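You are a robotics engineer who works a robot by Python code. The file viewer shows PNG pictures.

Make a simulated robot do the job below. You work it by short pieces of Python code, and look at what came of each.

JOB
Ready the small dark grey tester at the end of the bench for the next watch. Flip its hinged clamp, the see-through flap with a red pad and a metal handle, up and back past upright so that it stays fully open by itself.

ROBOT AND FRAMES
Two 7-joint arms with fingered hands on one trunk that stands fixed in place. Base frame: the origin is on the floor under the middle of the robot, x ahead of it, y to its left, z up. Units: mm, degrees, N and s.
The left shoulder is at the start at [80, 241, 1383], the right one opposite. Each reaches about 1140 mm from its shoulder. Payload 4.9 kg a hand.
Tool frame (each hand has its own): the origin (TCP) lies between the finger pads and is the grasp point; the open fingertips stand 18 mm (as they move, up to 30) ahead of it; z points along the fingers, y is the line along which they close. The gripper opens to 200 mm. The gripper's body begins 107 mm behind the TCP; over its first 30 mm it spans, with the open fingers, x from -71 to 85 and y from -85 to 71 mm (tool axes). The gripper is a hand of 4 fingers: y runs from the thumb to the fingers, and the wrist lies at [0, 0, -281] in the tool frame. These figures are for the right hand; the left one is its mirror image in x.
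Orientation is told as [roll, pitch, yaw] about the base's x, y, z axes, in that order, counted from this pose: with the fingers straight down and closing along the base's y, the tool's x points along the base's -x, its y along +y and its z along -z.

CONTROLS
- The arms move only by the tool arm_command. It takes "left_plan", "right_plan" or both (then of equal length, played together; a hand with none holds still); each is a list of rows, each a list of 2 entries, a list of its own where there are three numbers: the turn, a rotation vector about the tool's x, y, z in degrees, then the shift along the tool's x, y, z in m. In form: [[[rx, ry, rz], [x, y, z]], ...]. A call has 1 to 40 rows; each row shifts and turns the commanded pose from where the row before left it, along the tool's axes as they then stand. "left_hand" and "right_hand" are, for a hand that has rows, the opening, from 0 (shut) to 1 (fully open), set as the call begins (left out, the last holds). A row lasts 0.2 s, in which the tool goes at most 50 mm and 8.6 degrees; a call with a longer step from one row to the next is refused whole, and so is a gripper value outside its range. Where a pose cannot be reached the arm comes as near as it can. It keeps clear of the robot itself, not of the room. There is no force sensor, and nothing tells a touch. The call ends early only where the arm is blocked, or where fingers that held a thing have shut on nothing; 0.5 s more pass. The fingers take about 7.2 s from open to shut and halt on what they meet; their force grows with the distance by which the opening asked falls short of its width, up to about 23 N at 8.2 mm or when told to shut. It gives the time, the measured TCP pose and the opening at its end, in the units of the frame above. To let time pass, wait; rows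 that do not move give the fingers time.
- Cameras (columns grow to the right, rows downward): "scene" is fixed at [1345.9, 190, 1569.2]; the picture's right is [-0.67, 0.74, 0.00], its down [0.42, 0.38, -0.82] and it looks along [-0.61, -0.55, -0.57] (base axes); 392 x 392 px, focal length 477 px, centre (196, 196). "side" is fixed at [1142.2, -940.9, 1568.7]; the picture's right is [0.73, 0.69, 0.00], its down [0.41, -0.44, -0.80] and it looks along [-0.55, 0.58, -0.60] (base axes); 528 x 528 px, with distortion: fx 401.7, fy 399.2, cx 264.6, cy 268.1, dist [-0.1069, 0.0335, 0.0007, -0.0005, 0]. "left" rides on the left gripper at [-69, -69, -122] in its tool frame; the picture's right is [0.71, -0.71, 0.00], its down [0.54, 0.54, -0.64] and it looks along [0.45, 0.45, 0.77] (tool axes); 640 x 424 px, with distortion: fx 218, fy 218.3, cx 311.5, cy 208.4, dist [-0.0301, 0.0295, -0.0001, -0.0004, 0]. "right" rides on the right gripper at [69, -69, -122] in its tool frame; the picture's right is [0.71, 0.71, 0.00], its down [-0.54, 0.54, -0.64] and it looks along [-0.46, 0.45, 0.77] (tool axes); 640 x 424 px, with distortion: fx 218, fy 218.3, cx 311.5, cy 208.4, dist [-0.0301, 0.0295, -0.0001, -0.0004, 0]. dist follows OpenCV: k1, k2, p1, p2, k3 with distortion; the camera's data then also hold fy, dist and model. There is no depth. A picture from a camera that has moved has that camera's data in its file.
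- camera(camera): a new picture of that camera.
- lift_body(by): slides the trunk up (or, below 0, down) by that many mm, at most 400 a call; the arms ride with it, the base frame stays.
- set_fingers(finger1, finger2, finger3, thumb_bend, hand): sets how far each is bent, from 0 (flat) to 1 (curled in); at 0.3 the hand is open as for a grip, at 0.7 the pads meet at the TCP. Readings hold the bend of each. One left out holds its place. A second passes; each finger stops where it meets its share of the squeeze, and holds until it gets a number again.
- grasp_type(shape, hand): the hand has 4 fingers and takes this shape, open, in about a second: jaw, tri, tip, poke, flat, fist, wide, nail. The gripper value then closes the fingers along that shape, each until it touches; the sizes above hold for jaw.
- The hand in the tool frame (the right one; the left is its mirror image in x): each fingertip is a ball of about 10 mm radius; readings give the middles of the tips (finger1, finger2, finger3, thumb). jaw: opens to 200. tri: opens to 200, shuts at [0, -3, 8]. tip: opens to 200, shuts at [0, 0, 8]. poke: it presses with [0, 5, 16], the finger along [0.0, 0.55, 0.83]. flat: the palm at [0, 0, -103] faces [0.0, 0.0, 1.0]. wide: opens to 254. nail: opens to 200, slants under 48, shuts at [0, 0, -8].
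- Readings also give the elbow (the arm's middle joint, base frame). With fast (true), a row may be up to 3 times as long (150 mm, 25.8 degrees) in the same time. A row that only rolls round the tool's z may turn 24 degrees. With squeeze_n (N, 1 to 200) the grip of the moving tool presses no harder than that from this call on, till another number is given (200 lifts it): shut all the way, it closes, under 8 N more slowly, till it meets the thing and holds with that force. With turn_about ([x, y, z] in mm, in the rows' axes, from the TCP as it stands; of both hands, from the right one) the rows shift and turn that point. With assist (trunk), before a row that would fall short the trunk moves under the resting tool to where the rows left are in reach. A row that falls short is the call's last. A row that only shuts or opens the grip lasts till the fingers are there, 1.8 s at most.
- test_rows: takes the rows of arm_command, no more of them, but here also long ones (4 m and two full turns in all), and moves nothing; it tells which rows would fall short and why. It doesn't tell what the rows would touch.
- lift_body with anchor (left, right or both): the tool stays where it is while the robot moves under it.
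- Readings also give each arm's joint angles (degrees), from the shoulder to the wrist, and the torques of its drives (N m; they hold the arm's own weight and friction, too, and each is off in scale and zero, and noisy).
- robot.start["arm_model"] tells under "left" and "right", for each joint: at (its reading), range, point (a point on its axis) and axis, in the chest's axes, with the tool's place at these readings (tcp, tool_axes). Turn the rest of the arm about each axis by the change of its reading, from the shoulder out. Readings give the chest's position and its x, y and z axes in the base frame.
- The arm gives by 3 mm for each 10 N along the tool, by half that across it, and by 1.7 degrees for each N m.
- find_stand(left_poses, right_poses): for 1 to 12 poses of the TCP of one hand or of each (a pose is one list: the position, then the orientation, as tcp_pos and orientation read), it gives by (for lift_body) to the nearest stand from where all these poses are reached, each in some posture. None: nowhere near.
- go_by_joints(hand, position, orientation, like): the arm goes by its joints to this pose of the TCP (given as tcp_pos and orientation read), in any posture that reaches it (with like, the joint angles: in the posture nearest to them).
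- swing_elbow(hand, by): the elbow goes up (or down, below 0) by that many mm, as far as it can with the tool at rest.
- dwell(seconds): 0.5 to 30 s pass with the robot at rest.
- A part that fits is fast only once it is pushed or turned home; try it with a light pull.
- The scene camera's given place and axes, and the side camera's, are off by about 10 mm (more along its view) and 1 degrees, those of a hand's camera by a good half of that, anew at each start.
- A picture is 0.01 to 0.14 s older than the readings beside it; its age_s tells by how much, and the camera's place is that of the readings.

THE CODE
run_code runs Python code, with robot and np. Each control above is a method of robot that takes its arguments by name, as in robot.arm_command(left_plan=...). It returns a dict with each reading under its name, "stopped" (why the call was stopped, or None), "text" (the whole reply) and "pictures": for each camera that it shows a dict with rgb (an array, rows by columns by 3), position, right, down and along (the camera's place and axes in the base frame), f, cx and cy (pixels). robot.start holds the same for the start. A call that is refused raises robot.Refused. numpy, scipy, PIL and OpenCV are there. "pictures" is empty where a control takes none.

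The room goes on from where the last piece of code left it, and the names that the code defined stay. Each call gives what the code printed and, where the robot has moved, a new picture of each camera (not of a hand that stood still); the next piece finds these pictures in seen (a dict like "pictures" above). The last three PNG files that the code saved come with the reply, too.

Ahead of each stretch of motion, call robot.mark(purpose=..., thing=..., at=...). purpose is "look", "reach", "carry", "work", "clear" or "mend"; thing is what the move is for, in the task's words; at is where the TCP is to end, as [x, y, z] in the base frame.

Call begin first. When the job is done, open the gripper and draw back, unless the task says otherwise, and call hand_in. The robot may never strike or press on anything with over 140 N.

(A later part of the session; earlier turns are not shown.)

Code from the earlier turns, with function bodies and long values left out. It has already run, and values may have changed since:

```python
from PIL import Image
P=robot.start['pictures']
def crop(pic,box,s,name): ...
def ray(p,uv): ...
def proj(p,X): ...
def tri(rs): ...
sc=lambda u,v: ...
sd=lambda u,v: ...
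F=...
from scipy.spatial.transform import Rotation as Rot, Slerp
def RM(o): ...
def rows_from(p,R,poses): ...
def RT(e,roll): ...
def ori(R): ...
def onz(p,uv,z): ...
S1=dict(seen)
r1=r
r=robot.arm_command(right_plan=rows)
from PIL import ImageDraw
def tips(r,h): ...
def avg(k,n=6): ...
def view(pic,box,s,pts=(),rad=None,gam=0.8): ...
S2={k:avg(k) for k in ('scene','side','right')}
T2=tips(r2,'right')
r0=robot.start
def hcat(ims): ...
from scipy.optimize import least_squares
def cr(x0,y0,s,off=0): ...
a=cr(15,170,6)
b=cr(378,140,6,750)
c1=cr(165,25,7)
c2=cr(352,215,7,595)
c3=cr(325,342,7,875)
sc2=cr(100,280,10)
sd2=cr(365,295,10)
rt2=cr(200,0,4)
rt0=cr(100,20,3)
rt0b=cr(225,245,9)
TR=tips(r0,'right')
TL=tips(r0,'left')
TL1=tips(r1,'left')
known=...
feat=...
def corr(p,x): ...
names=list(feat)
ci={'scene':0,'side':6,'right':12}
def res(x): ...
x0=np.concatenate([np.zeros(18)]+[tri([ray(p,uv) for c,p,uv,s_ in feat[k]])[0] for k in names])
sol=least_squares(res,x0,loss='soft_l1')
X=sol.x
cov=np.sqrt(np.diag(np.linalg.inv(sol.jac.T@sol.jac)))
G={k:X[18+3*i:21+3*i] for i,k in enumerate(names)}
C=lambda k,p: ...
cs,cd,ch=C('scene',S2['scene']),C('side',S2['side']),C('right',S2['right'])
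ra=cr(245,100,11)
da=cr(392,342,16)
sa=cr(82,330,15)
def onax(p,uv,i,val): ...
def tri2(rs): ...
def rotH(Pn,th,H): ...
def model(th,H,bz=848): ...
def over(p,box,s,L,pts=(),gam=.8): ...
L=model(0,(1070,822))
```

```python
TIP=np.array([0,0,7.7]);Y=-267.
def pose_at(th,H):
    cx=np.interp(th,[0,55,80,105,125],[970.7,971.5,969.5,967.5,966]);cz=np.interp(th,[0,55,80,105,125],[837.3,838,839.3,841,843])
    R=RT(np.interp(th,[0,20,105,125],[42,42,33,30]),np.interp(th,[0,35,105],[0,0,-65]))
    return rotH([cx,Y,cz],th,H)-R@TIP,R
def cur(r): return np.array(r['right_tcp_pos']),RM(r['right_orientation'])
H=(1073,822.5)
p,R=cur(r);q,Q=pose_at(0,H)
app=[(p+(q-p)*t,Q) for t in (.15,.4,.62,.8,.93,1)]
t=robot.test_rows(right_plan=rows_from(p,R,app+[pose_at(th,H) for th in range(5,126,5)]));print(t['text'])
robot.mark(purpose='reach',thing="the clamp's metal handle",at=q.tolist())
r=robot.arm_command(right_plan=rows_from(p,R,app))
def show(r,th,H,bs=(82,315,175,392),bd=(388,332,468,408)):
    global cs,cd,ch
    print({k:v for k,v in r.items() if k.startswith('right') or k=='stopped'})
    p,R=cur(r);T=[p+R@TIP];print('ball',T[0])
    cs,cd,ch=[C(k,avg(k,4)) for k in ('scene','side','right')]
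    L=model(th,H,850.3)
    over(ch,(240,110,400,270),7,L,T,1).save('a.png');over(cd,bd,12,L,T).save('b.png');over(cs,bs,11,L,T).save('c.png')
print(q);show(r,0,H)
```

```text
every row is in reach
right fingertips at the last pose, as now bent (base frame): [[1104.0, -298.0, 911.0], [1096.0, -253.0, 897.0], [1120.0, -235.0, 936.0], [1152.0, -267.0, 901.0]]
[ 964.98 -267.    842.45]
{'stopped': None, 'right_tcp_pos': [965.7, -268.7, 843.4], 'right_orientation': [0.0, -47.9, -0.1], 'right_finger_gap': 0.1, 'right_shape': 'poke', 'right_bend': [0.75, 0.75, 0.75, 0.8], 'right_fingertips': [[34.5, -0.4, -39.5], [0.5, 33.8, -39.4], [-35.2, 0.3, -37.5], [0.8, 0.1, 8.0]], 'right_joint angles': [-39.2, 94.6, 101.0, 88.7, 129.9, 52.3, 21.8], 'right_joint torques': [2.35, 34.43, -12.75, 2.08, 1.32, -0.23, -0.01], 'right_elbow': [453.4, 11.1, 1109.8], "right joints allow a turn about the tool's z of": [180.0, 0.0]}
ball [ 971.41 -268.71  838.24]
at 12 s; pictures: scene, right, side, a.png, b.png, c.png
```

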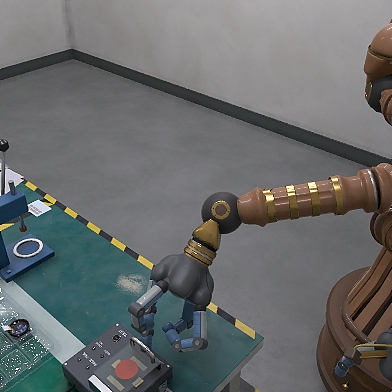

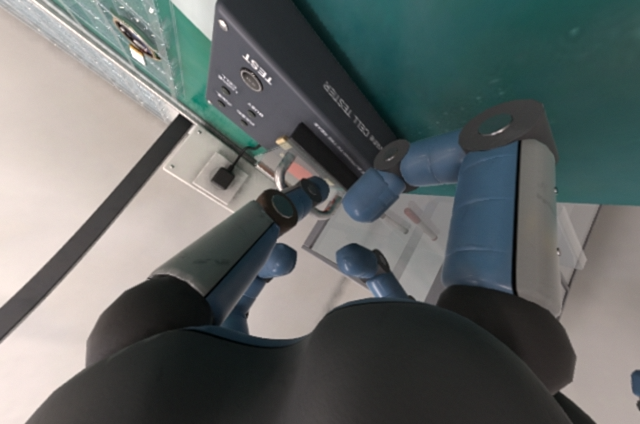

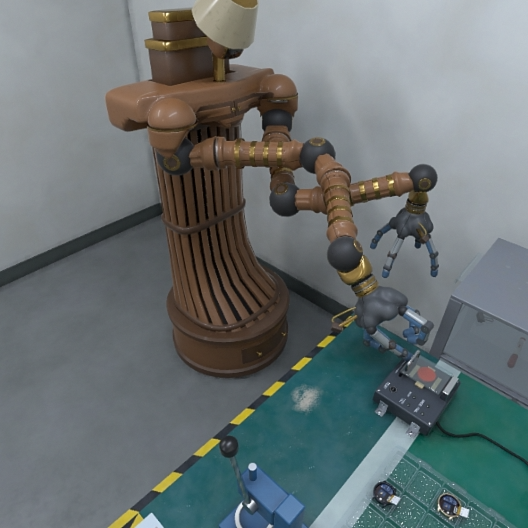

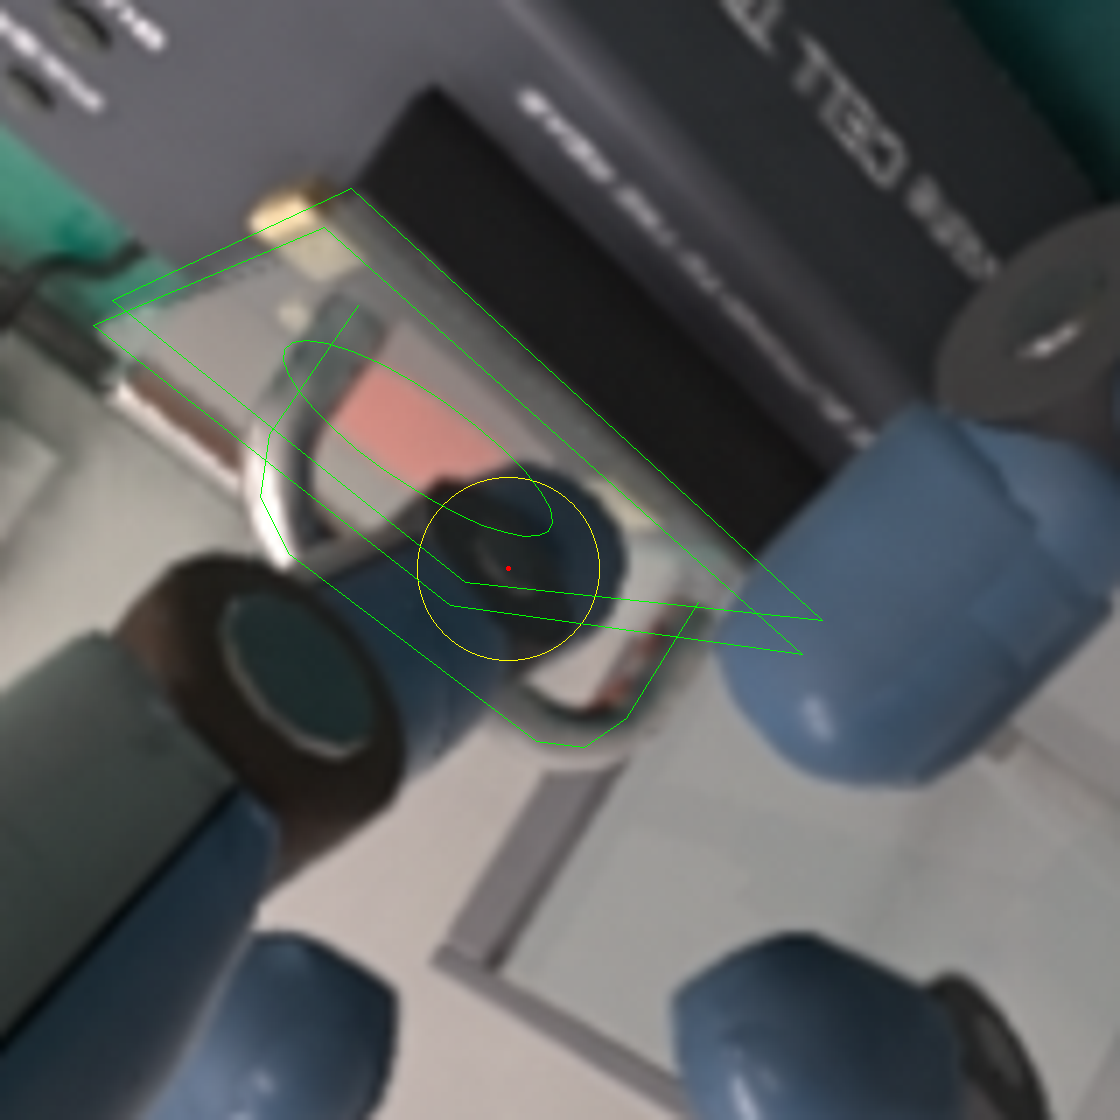

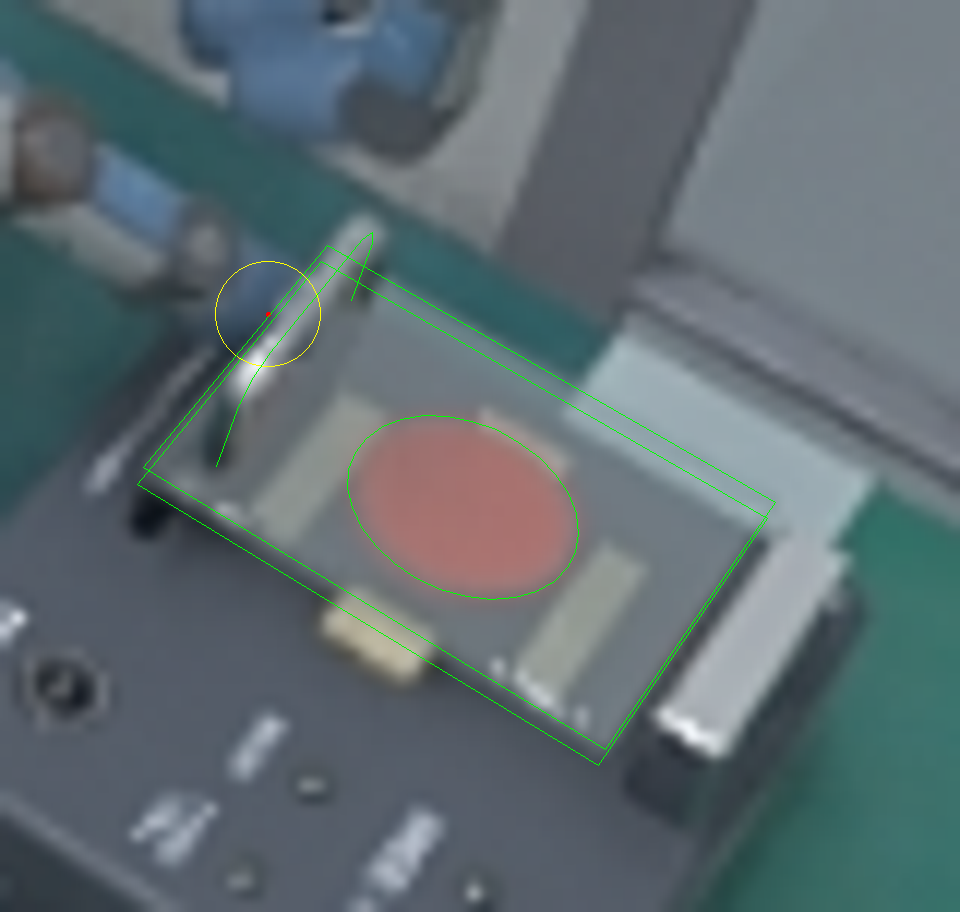

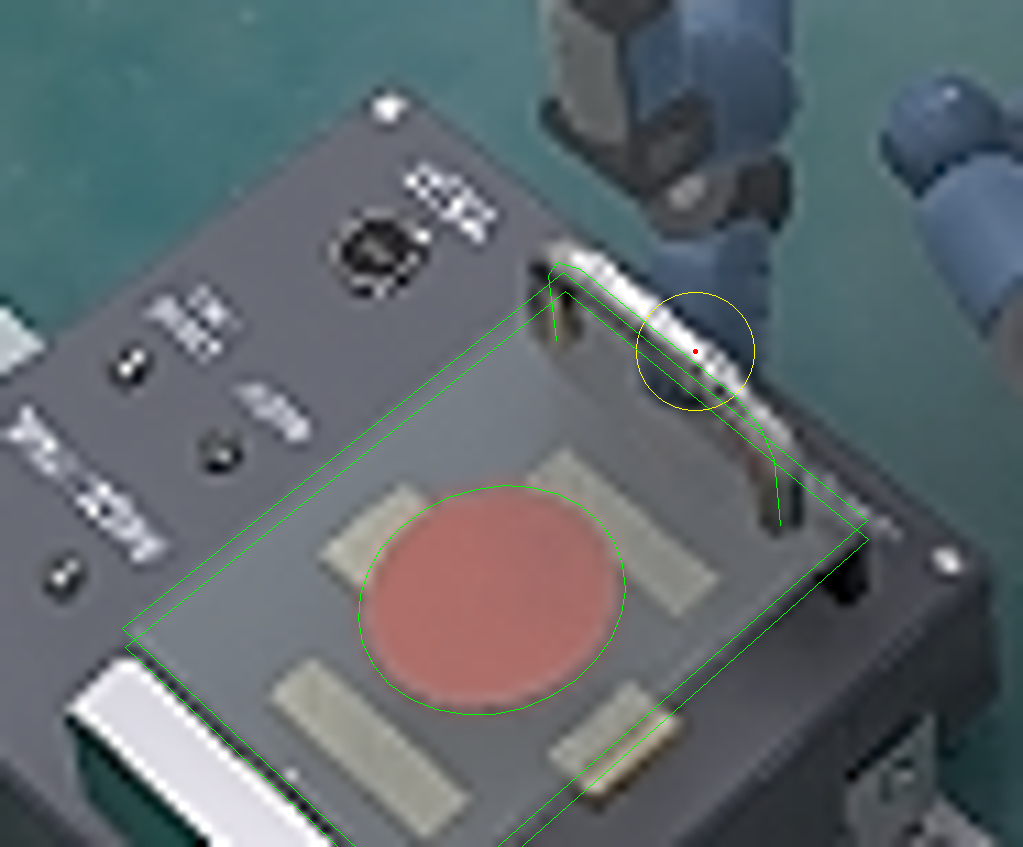

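```python
S3=dict(scene=cs,side=cd,right=ch)
ps=[pose_at(th,H) for th in (1.5,4,7.5,11.5,16,20.5,25,29.5,34,38,42,45)]
robot.mark(purpose='work',thing="the tester's hinged clamp",at=ps[-1][0].tolist())
r=robot.arm_command(right_plan=rows_from(q,Q,ps));q,Q=ps[-1]
print(q);show(r,45,H,(82,290,182,392),(388,315,478,405))
```

```text
[1006.04 -267.    910.13]
{'stopped': None, 'right_tcp_pos': [1006.6, -266.2, 911.8], 'right_orientation': [-11.3, -49.8, 14.8], 'right_finger_gap': 0.1, 'right_shape': 'poke', 'right_bend': [0.75, 0.75, 0.75, 0.82], 'right_fingertips': [[34.5, -0.4, -39.5], [0.5, 33.8, -39.4], [-35.2, 0.3, -37.5], [0.2, -1.3, 7.5]], 'right_joint angles': [-36.8, 96.0, 96.0, 82.0, 126.7, 52.7, 18.7], 'right_joint torques': [1.94, 37.3, -13.53, 2.0, 1.27, -0.58, -0.02], 'right_elbow': [459.9, -6.8, 1123.6], "right joints allow a turn about the tool's z of": [180.0, -20.0]}
ball [1012.56 -266.19  906.93]
at 15 s; pictures: scene, right, side, a.png, b.png, c.png
```

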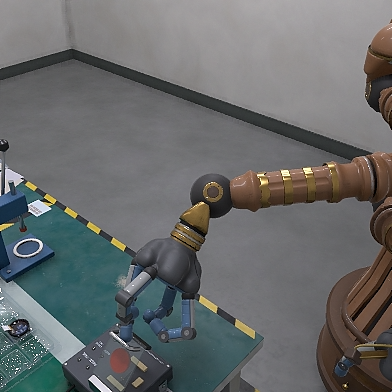

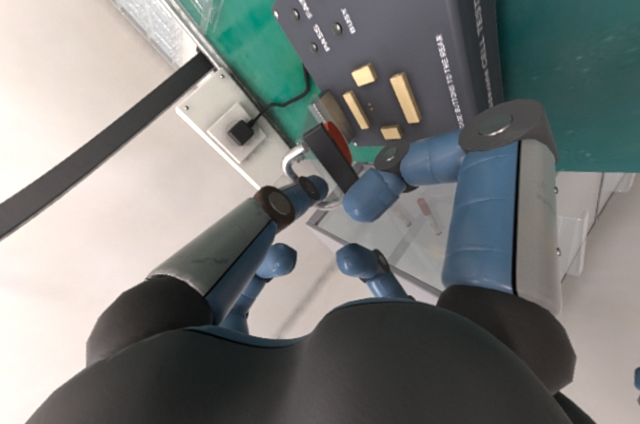

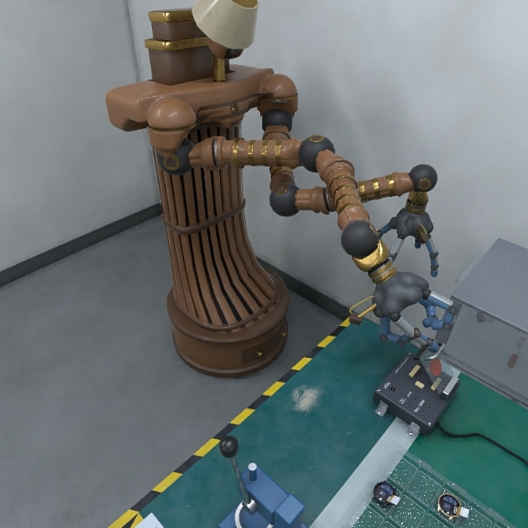

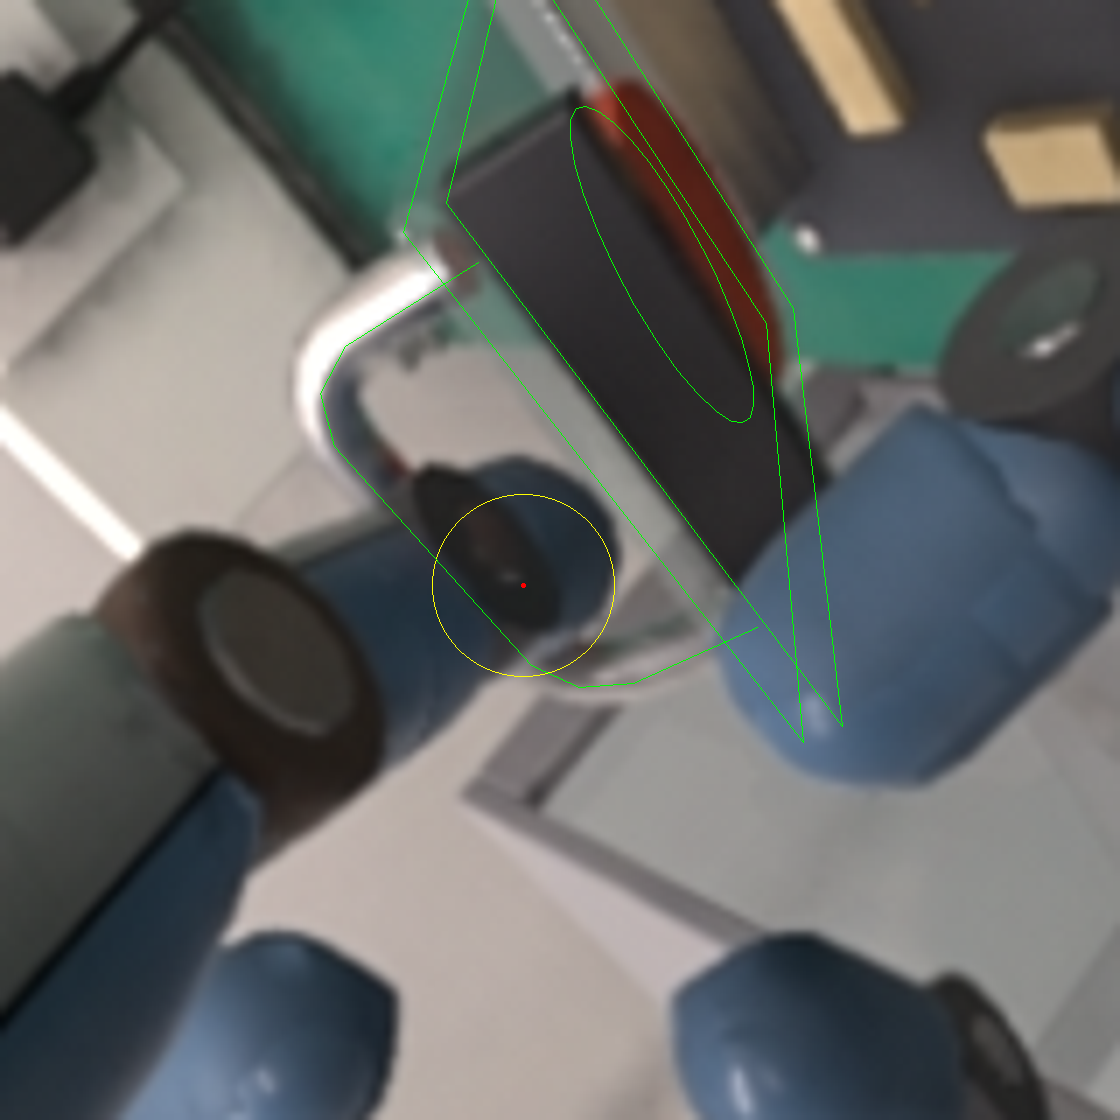

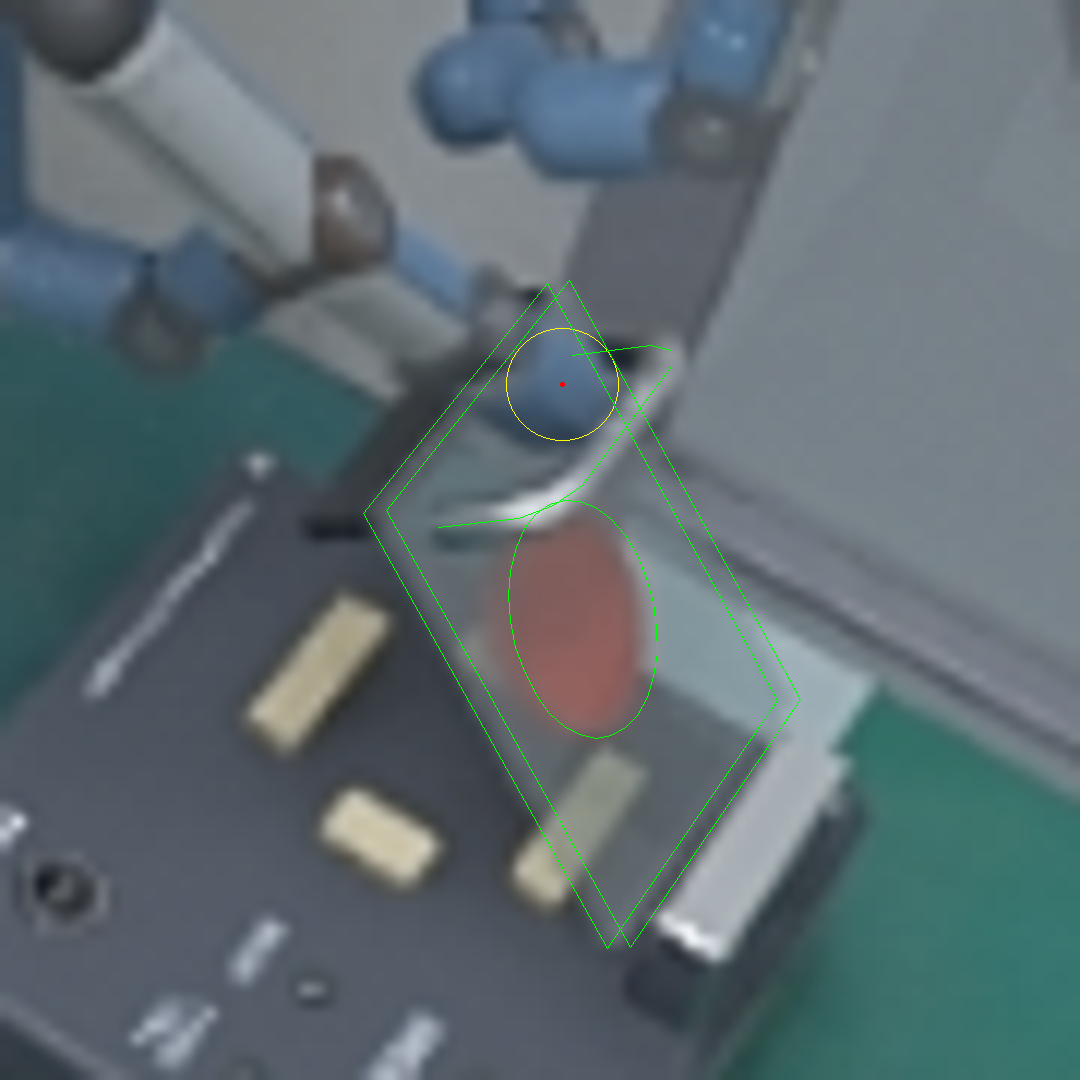

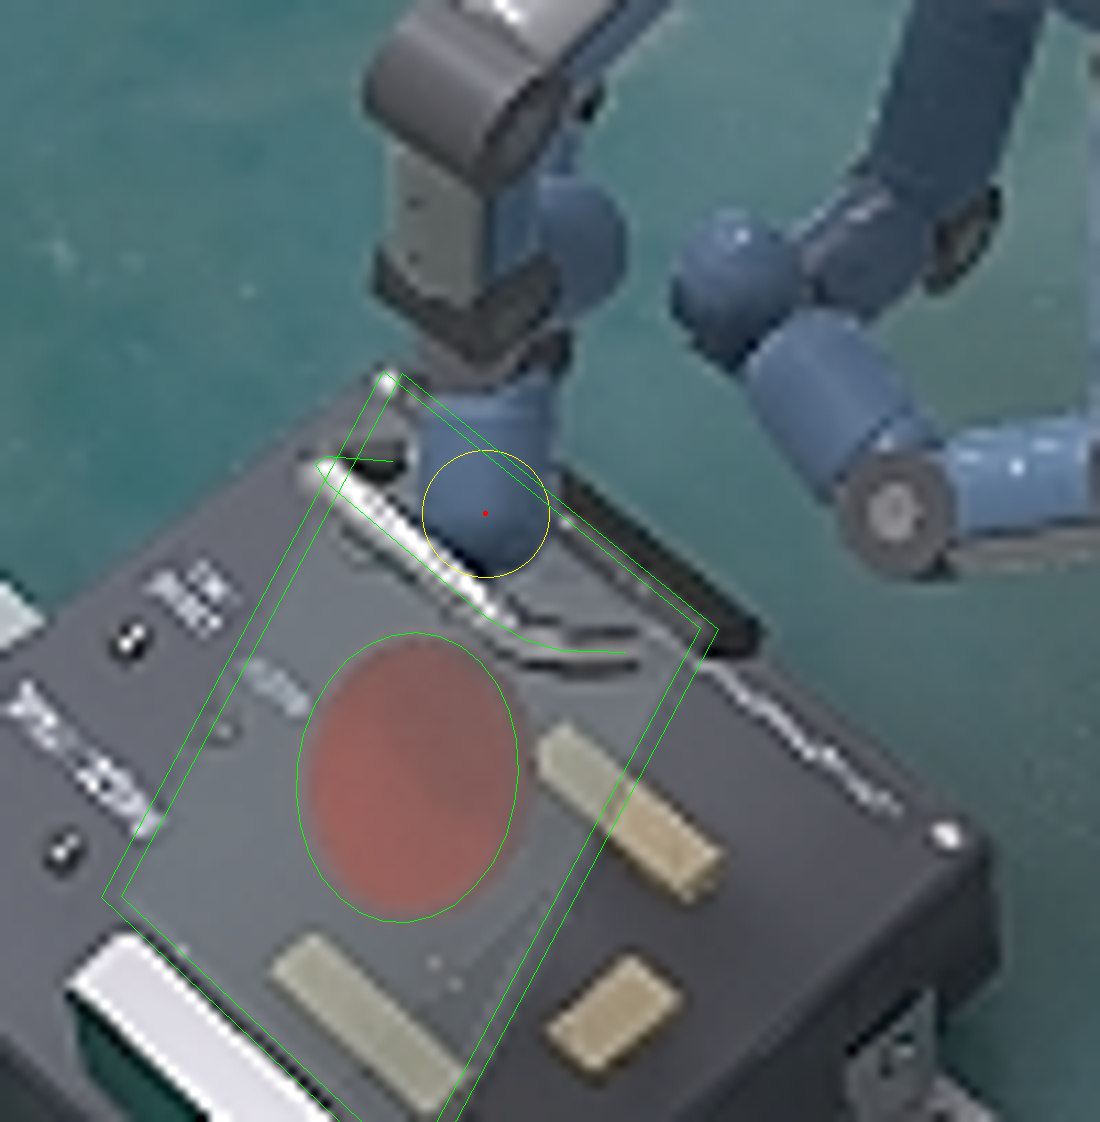

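```python
h4=cr(240,110,7);d4=cr(388,315,12);s4=cr(82,290,11)
print('foot',tri([ray(ch,h4(578,90)),ray(cd,d4(303,520))]),tri2([ray(ch,h4(578,90)),ray(cd,d4(303,520)),ray(cs,s4(768,632))]))
print('bar',tri2([ray(ch,h4(356,474)),ray(cd,d4(618,440)),ray(cs,s4(418,552))]))
obs=[((969.2,-306.8,805.2),ch,h4(578,90),1),((969.2,-306.8,805.2),cd,d4(303,520),.5),((969.2,-232.3,805.2),cs,s4(768,632),.5),((969,-306.9,819),ch,h4(442,190),1),
(G['p1'],cd,d4(445,535),.5),(G['p1'],cs,s4(395,462),.5),(G['p2'],cs,s4(625,650),.5),(G['p1'],ch,h4(452,272),1),(G['red'],cs,s4(412,778),.6),(G['red'],cd,d4(570,628),.8)]
f=lambda x:np.concatenate([(proj(c,rotH(Pn,x[0],x[1:]))[0]-uv)/sg for Pn,c,uv,sg in obs])
s_=least_squares(f,[45,1073,822]);print(s_.x,np.sqrt(np.diag(np.linalg.inv(s_.jac.T@s_.jac))),s_.fun)
print(rotH([978.3,Y,850.3],s_.x[0],s_.x[1:]))
view(ch,(290,80,380,170),12,gam=.8).save('a.png');view(cd,(415,355,470,405),18).save('b.png');view(cs,(82,335,150,392),16).save('c.png')
```

```text
foot (array([ 986.74, -307.8 ,  883.31]), [np.float64(1.207528793270079), np.float64(1.207528793270045)]) (array([986.39, 882.68]), array([-0.05,  0.2 , -0.19]))
bar (array([1026.  ,  909.12]), array([-0.13,  0.48, -0.49]))
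[  44.05 1074.21  822.45] [1.33 2.95 1.06] [ 1.03  3.25 -0.3   0.47 -0.94 -0.3   1.93  1.19 -0.23 -1.39 -1.22 -0.28
 -1.35  1.67  2.4  -0.62 -0.7  -0.47  1.41 -1.17]
[1024.63 -267.    909.15]
at 15 s; pictures: a.png, b.png, c.png
```

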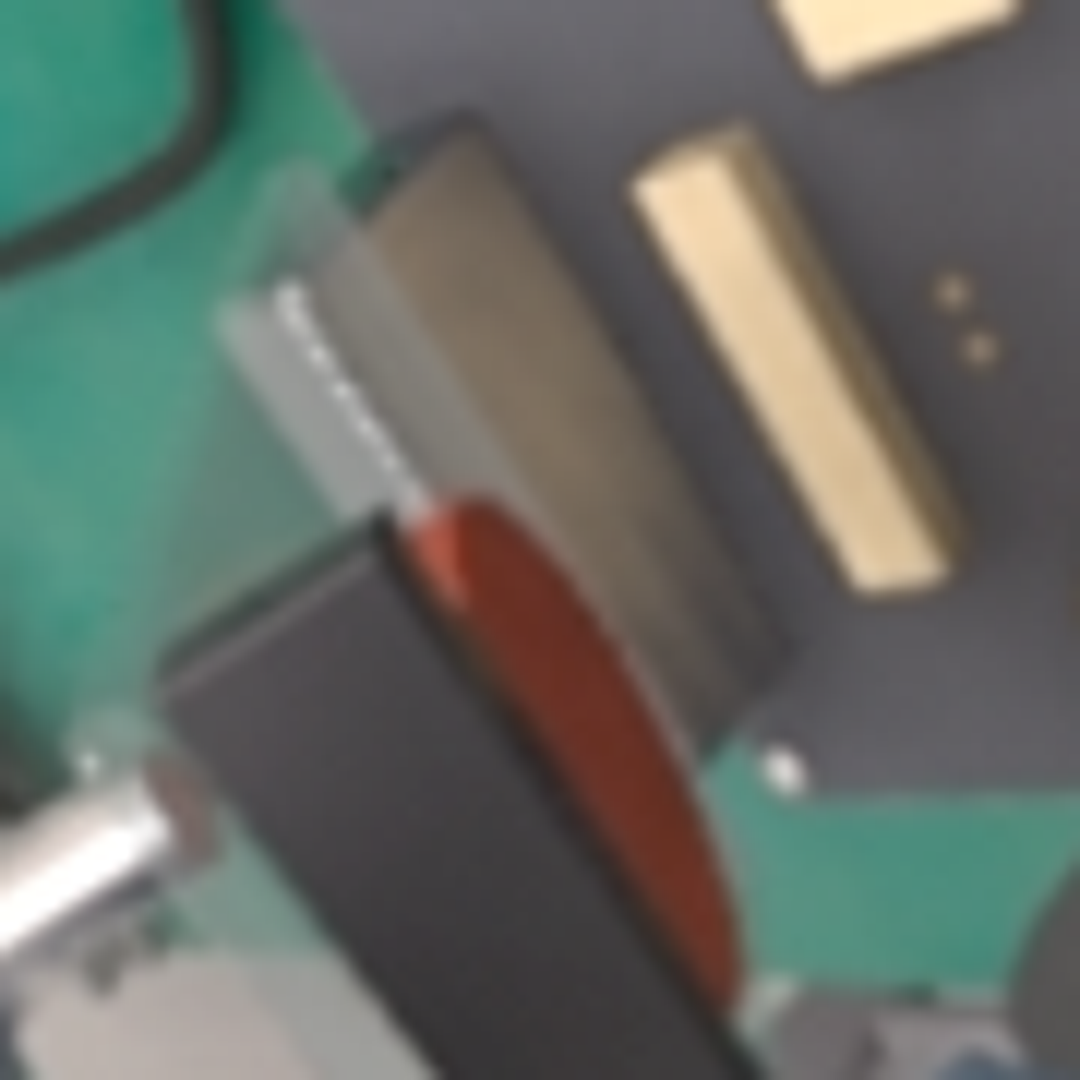

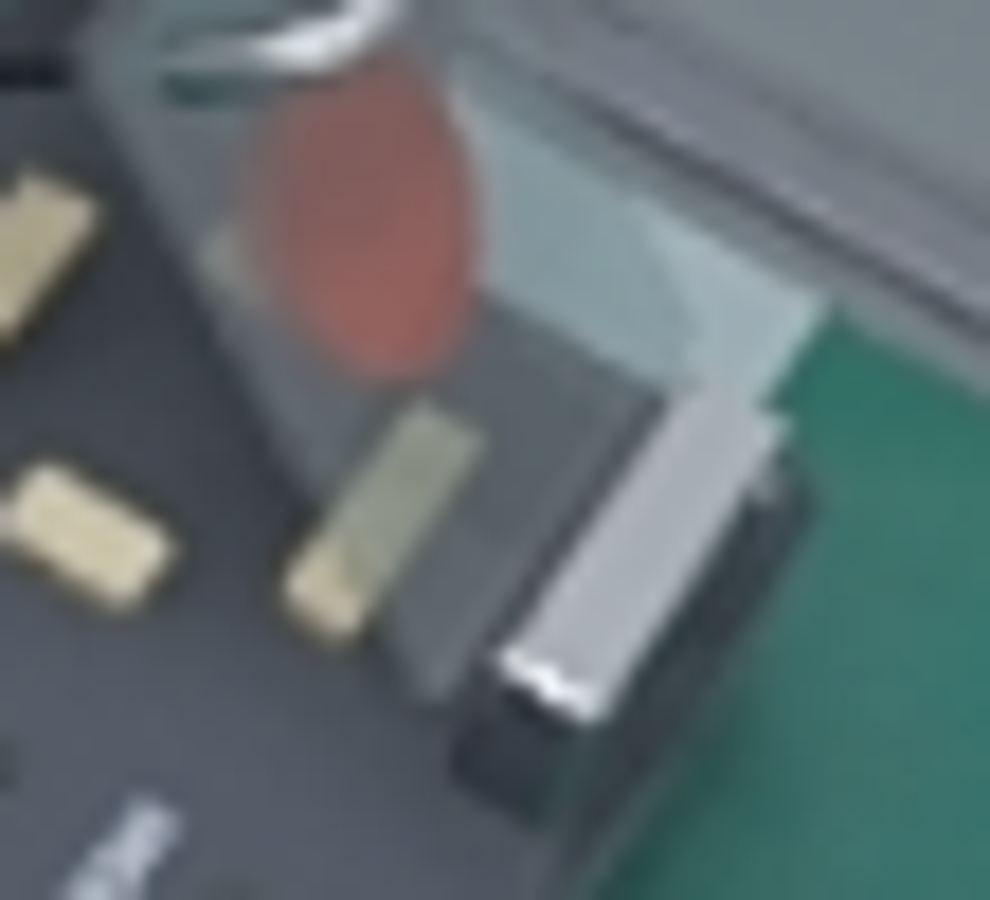

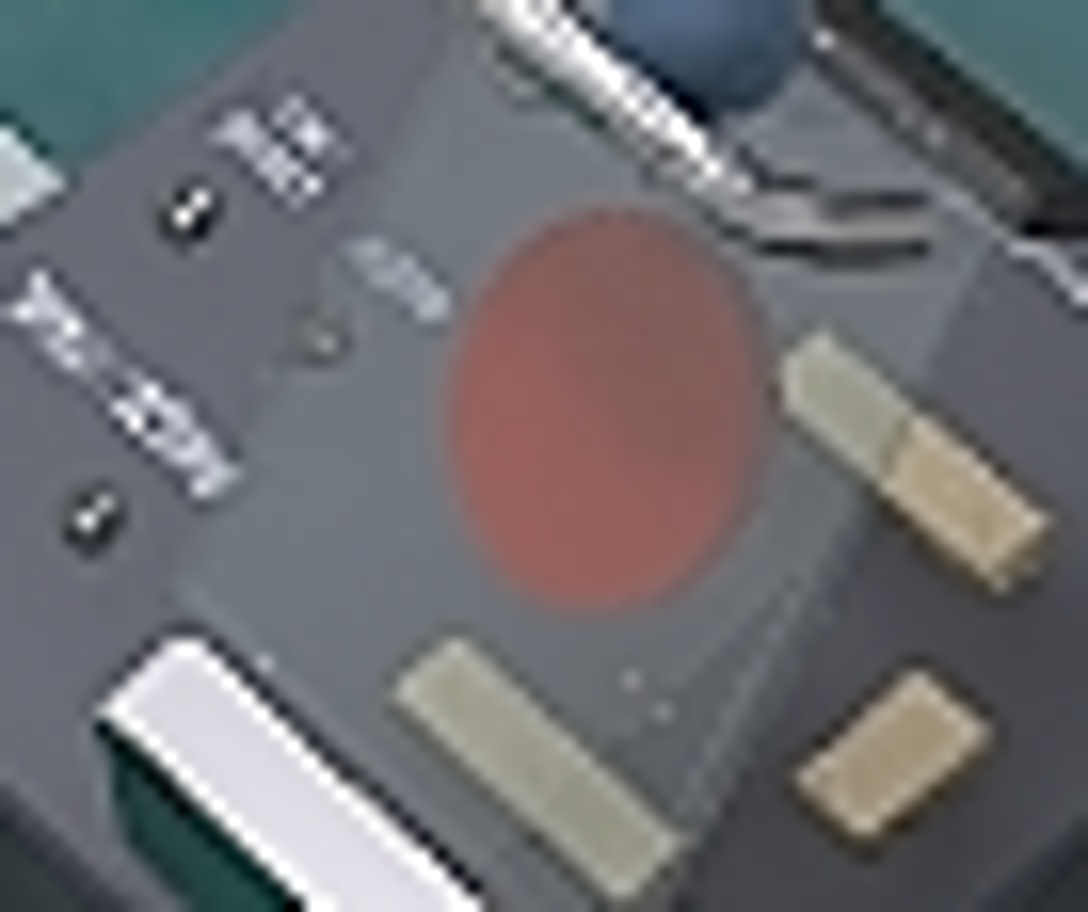

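```python
obs45=obs
H=(1070.5,823.3)
ps=[pose_at(th,H) for th in (48,52,56.5,61,65.5,70,74.5,79,83.5,88,92,95.5,98,100)]
rows=rows_from(q,Q,ps)
t=robot.test_rows(right_plan=rows)['text'];print(t);assert 'every row is in reach' in t
robot.mark(purpose='work',thing="the tester's hinged clamp",at=ps[-1][0].tolist())
r=robot.arm_command(right_plan=rows);q,Q=ps[-1]
print(q);show(r,100,H,(50,300,150,392),(410,325,500,415))
```

```text
every row is in reach
right fingertips at the last pose, as now bent (base frame): [[1058.0, -296.0, 935.0], [1051.0, -250.0, 924.0], [1078.0, -236.0, 963.0], [1107.0, -267.0, 924.0]]
[1098.99 -267.    925.58]
{'stopped': None, 'right_tcp_pos': [1100.6, -268.2, 927.2], 'right_orientation': [-52.7, -24.4, 72.2], 'right_finger_gap': 0.1, 'right_shape': 'poke', 'right_bend': [0.75, 0.75, 0.75, 0.81], 'right_fingertips': [[34.9, 0.1, -38.6], [0.5, 33.8, -39.4], [-35.2, 0.3, -37.5], [0.2, 0.2, 8.0]], 'right_joint angles': [-27.6, 93.1, 94.7, 61.7, 127.0, 43.9, -23.4], 'right_joint torques': [1.14, 40.95, -11.5, 1.77, 0.93, -0.73, -0.03], 'right_elbow': [496.0, -68.3, 1103.2], "right joints allow a turn about the tool's z of": [210.0, 0.0]}
ball [1107.02 -268.24  922.95]
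at 18 s; pictures: scene, right, side, a.png, b.png, c.png
```

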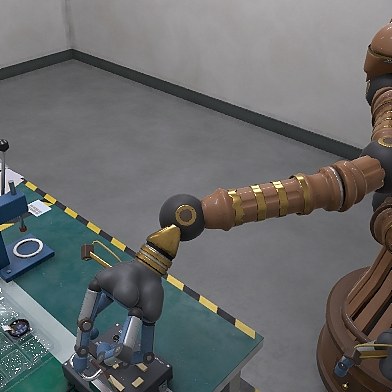

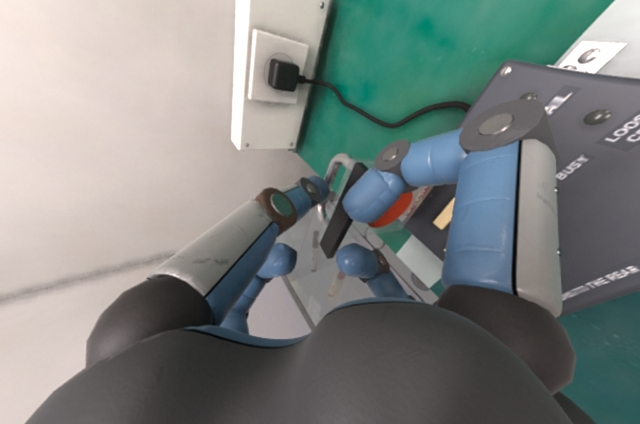

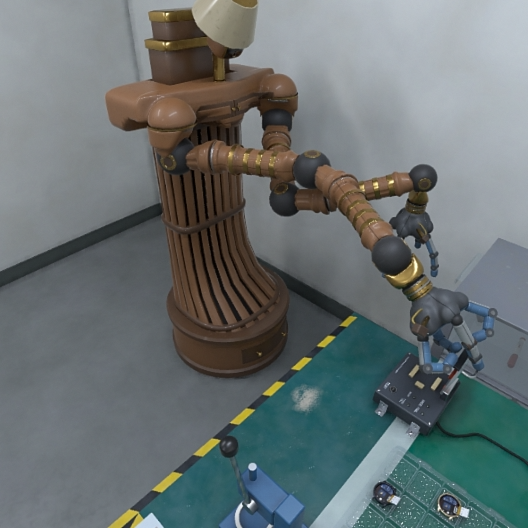

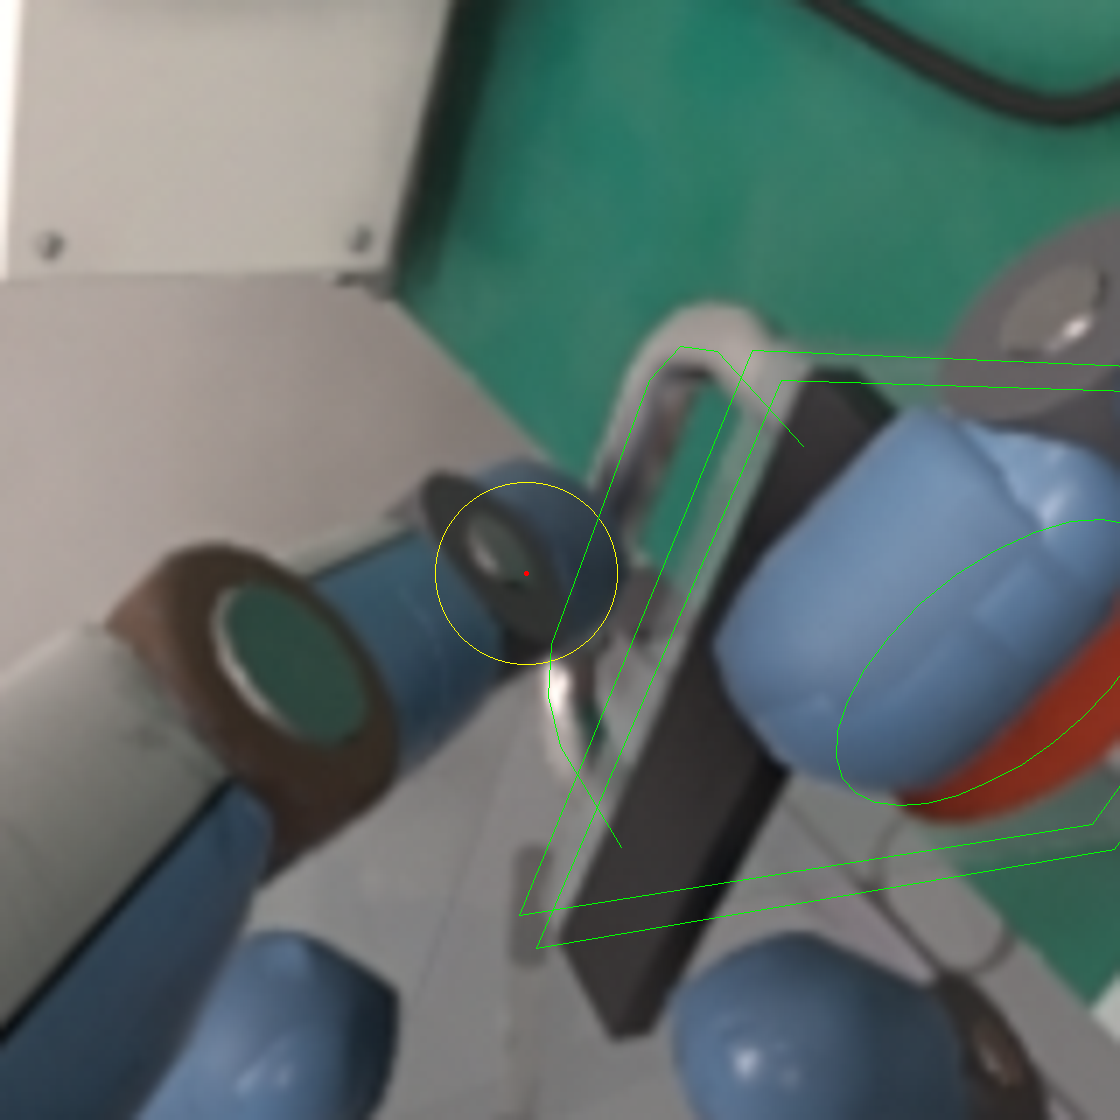

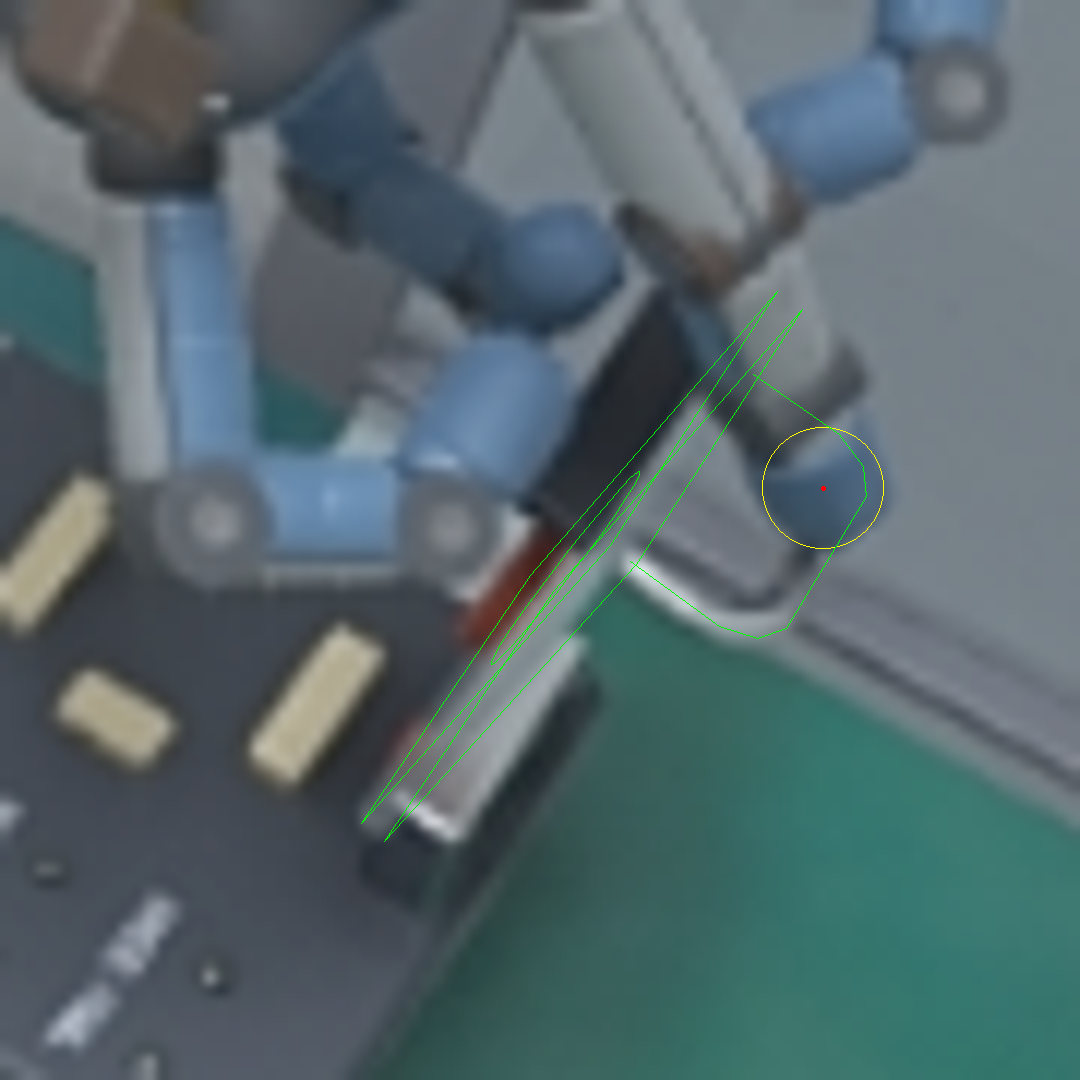

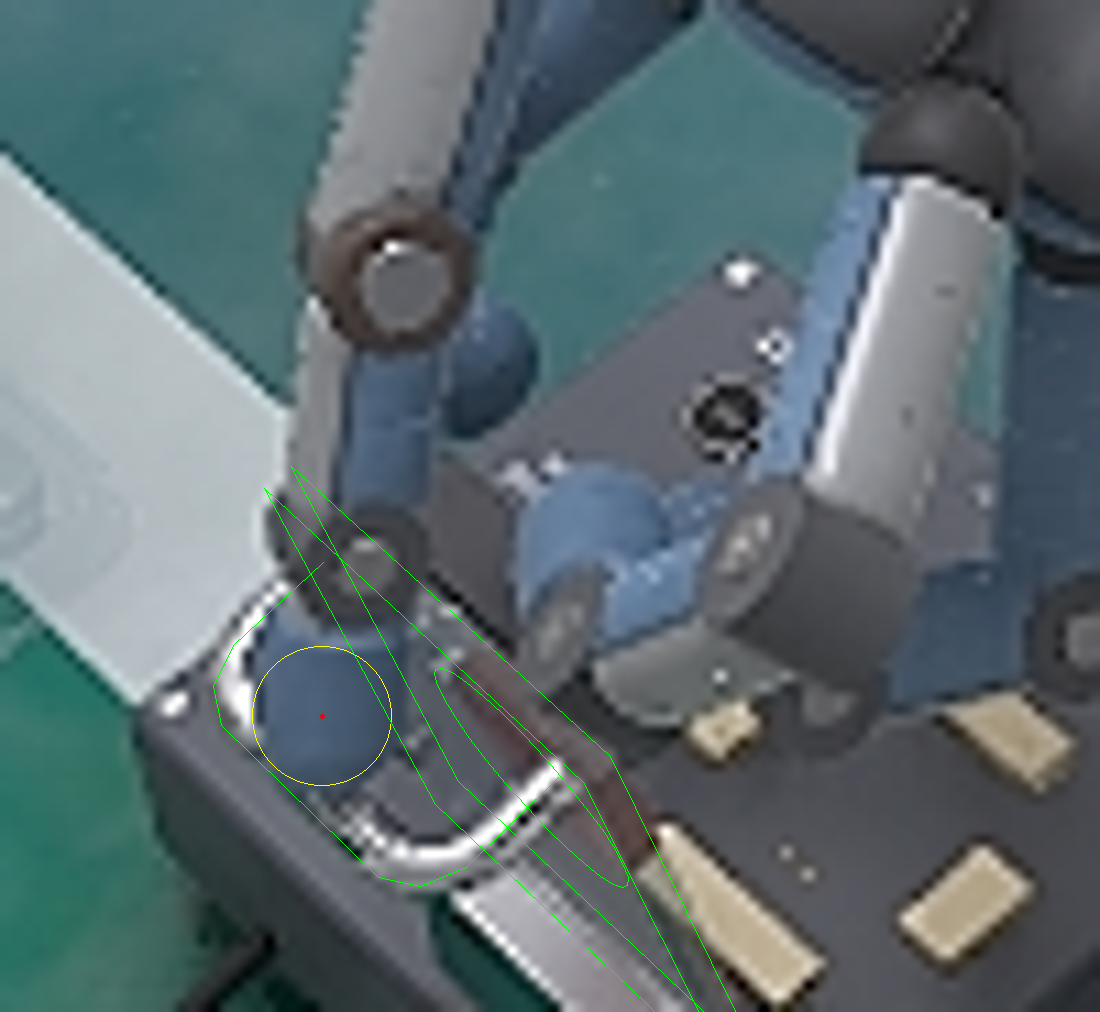

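```python
d5=cr(410,325,12);s5=cr(50,300,11)
print('bar',tri2([ray(ch,h4(640,440)),ray(cd,d5(797,578)),ray(cs,s5(345,818))]))
obs100=[((969.2,-232.3,805.2),ch,h4(615,1040),1),((969.2,-306.8,805.2),cd,d5(522,505),.6),((969.2,-232.3,819),ch,h4(558,940),1),((969,-306.9,819),ch,h4(812,368),1),
(G['p1'],cd,d5(628,562),.5),(G['p2'],cs,s5(560,768),.5)]
f=lambda x:np.concatenate([(proj(c,rotH(Pn,x[2+i],x[:2]))[0]-uv)/sg for i,ob in enumerate((obs45,obs100)) for Pn,c,uv,sg in ob])
s_=least_squares(f,[1071,823,45,98]);print(s_.x,np.sqrt(np.diag(np.linalg.inv(s_.jac.T@s_.jac))),s_.fun)
Hf=s_.x[:2];p,R=cur(r)
print(rotH([978.3,Y,850.3],s_.x[3],Hf),'ball in flap frame',rotH(p+R@TIP,-s_.x[3],Hf))
view(ch,(280,130,440,280),7,gam=.8).save('a.png');view(cd,(425,335,495,405),15).save('b.png');view(cs,(60,330,130,392),15).save('c.png')
```

```text
bar (array([1110.44,  909.49]), array([ 0.03, -0.1 ,  0.08]))
[1069.23  823.81   46.34  100.16] [0.82 0.64 0.49 0.95] [ 0.77  3.55 -0.26  0.31 -0.94 -0.51  1.76  1.09 -0.15 -0.9  -1.39  0.35
 -1.52  2.34  2.76 -1.21  0.18 -0.17  0.65 -0.94 -0.84  1.01  0.72 -1.75
  0.    1.4  -1.15  3.43 -0.01  0.82 -0.04  4.12]
[1111.35 -267.    908.64] ball in flap frame [ 964.98 -268.24  843.52]
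at 18 s; pictures: a.png, b.png, c.png
```

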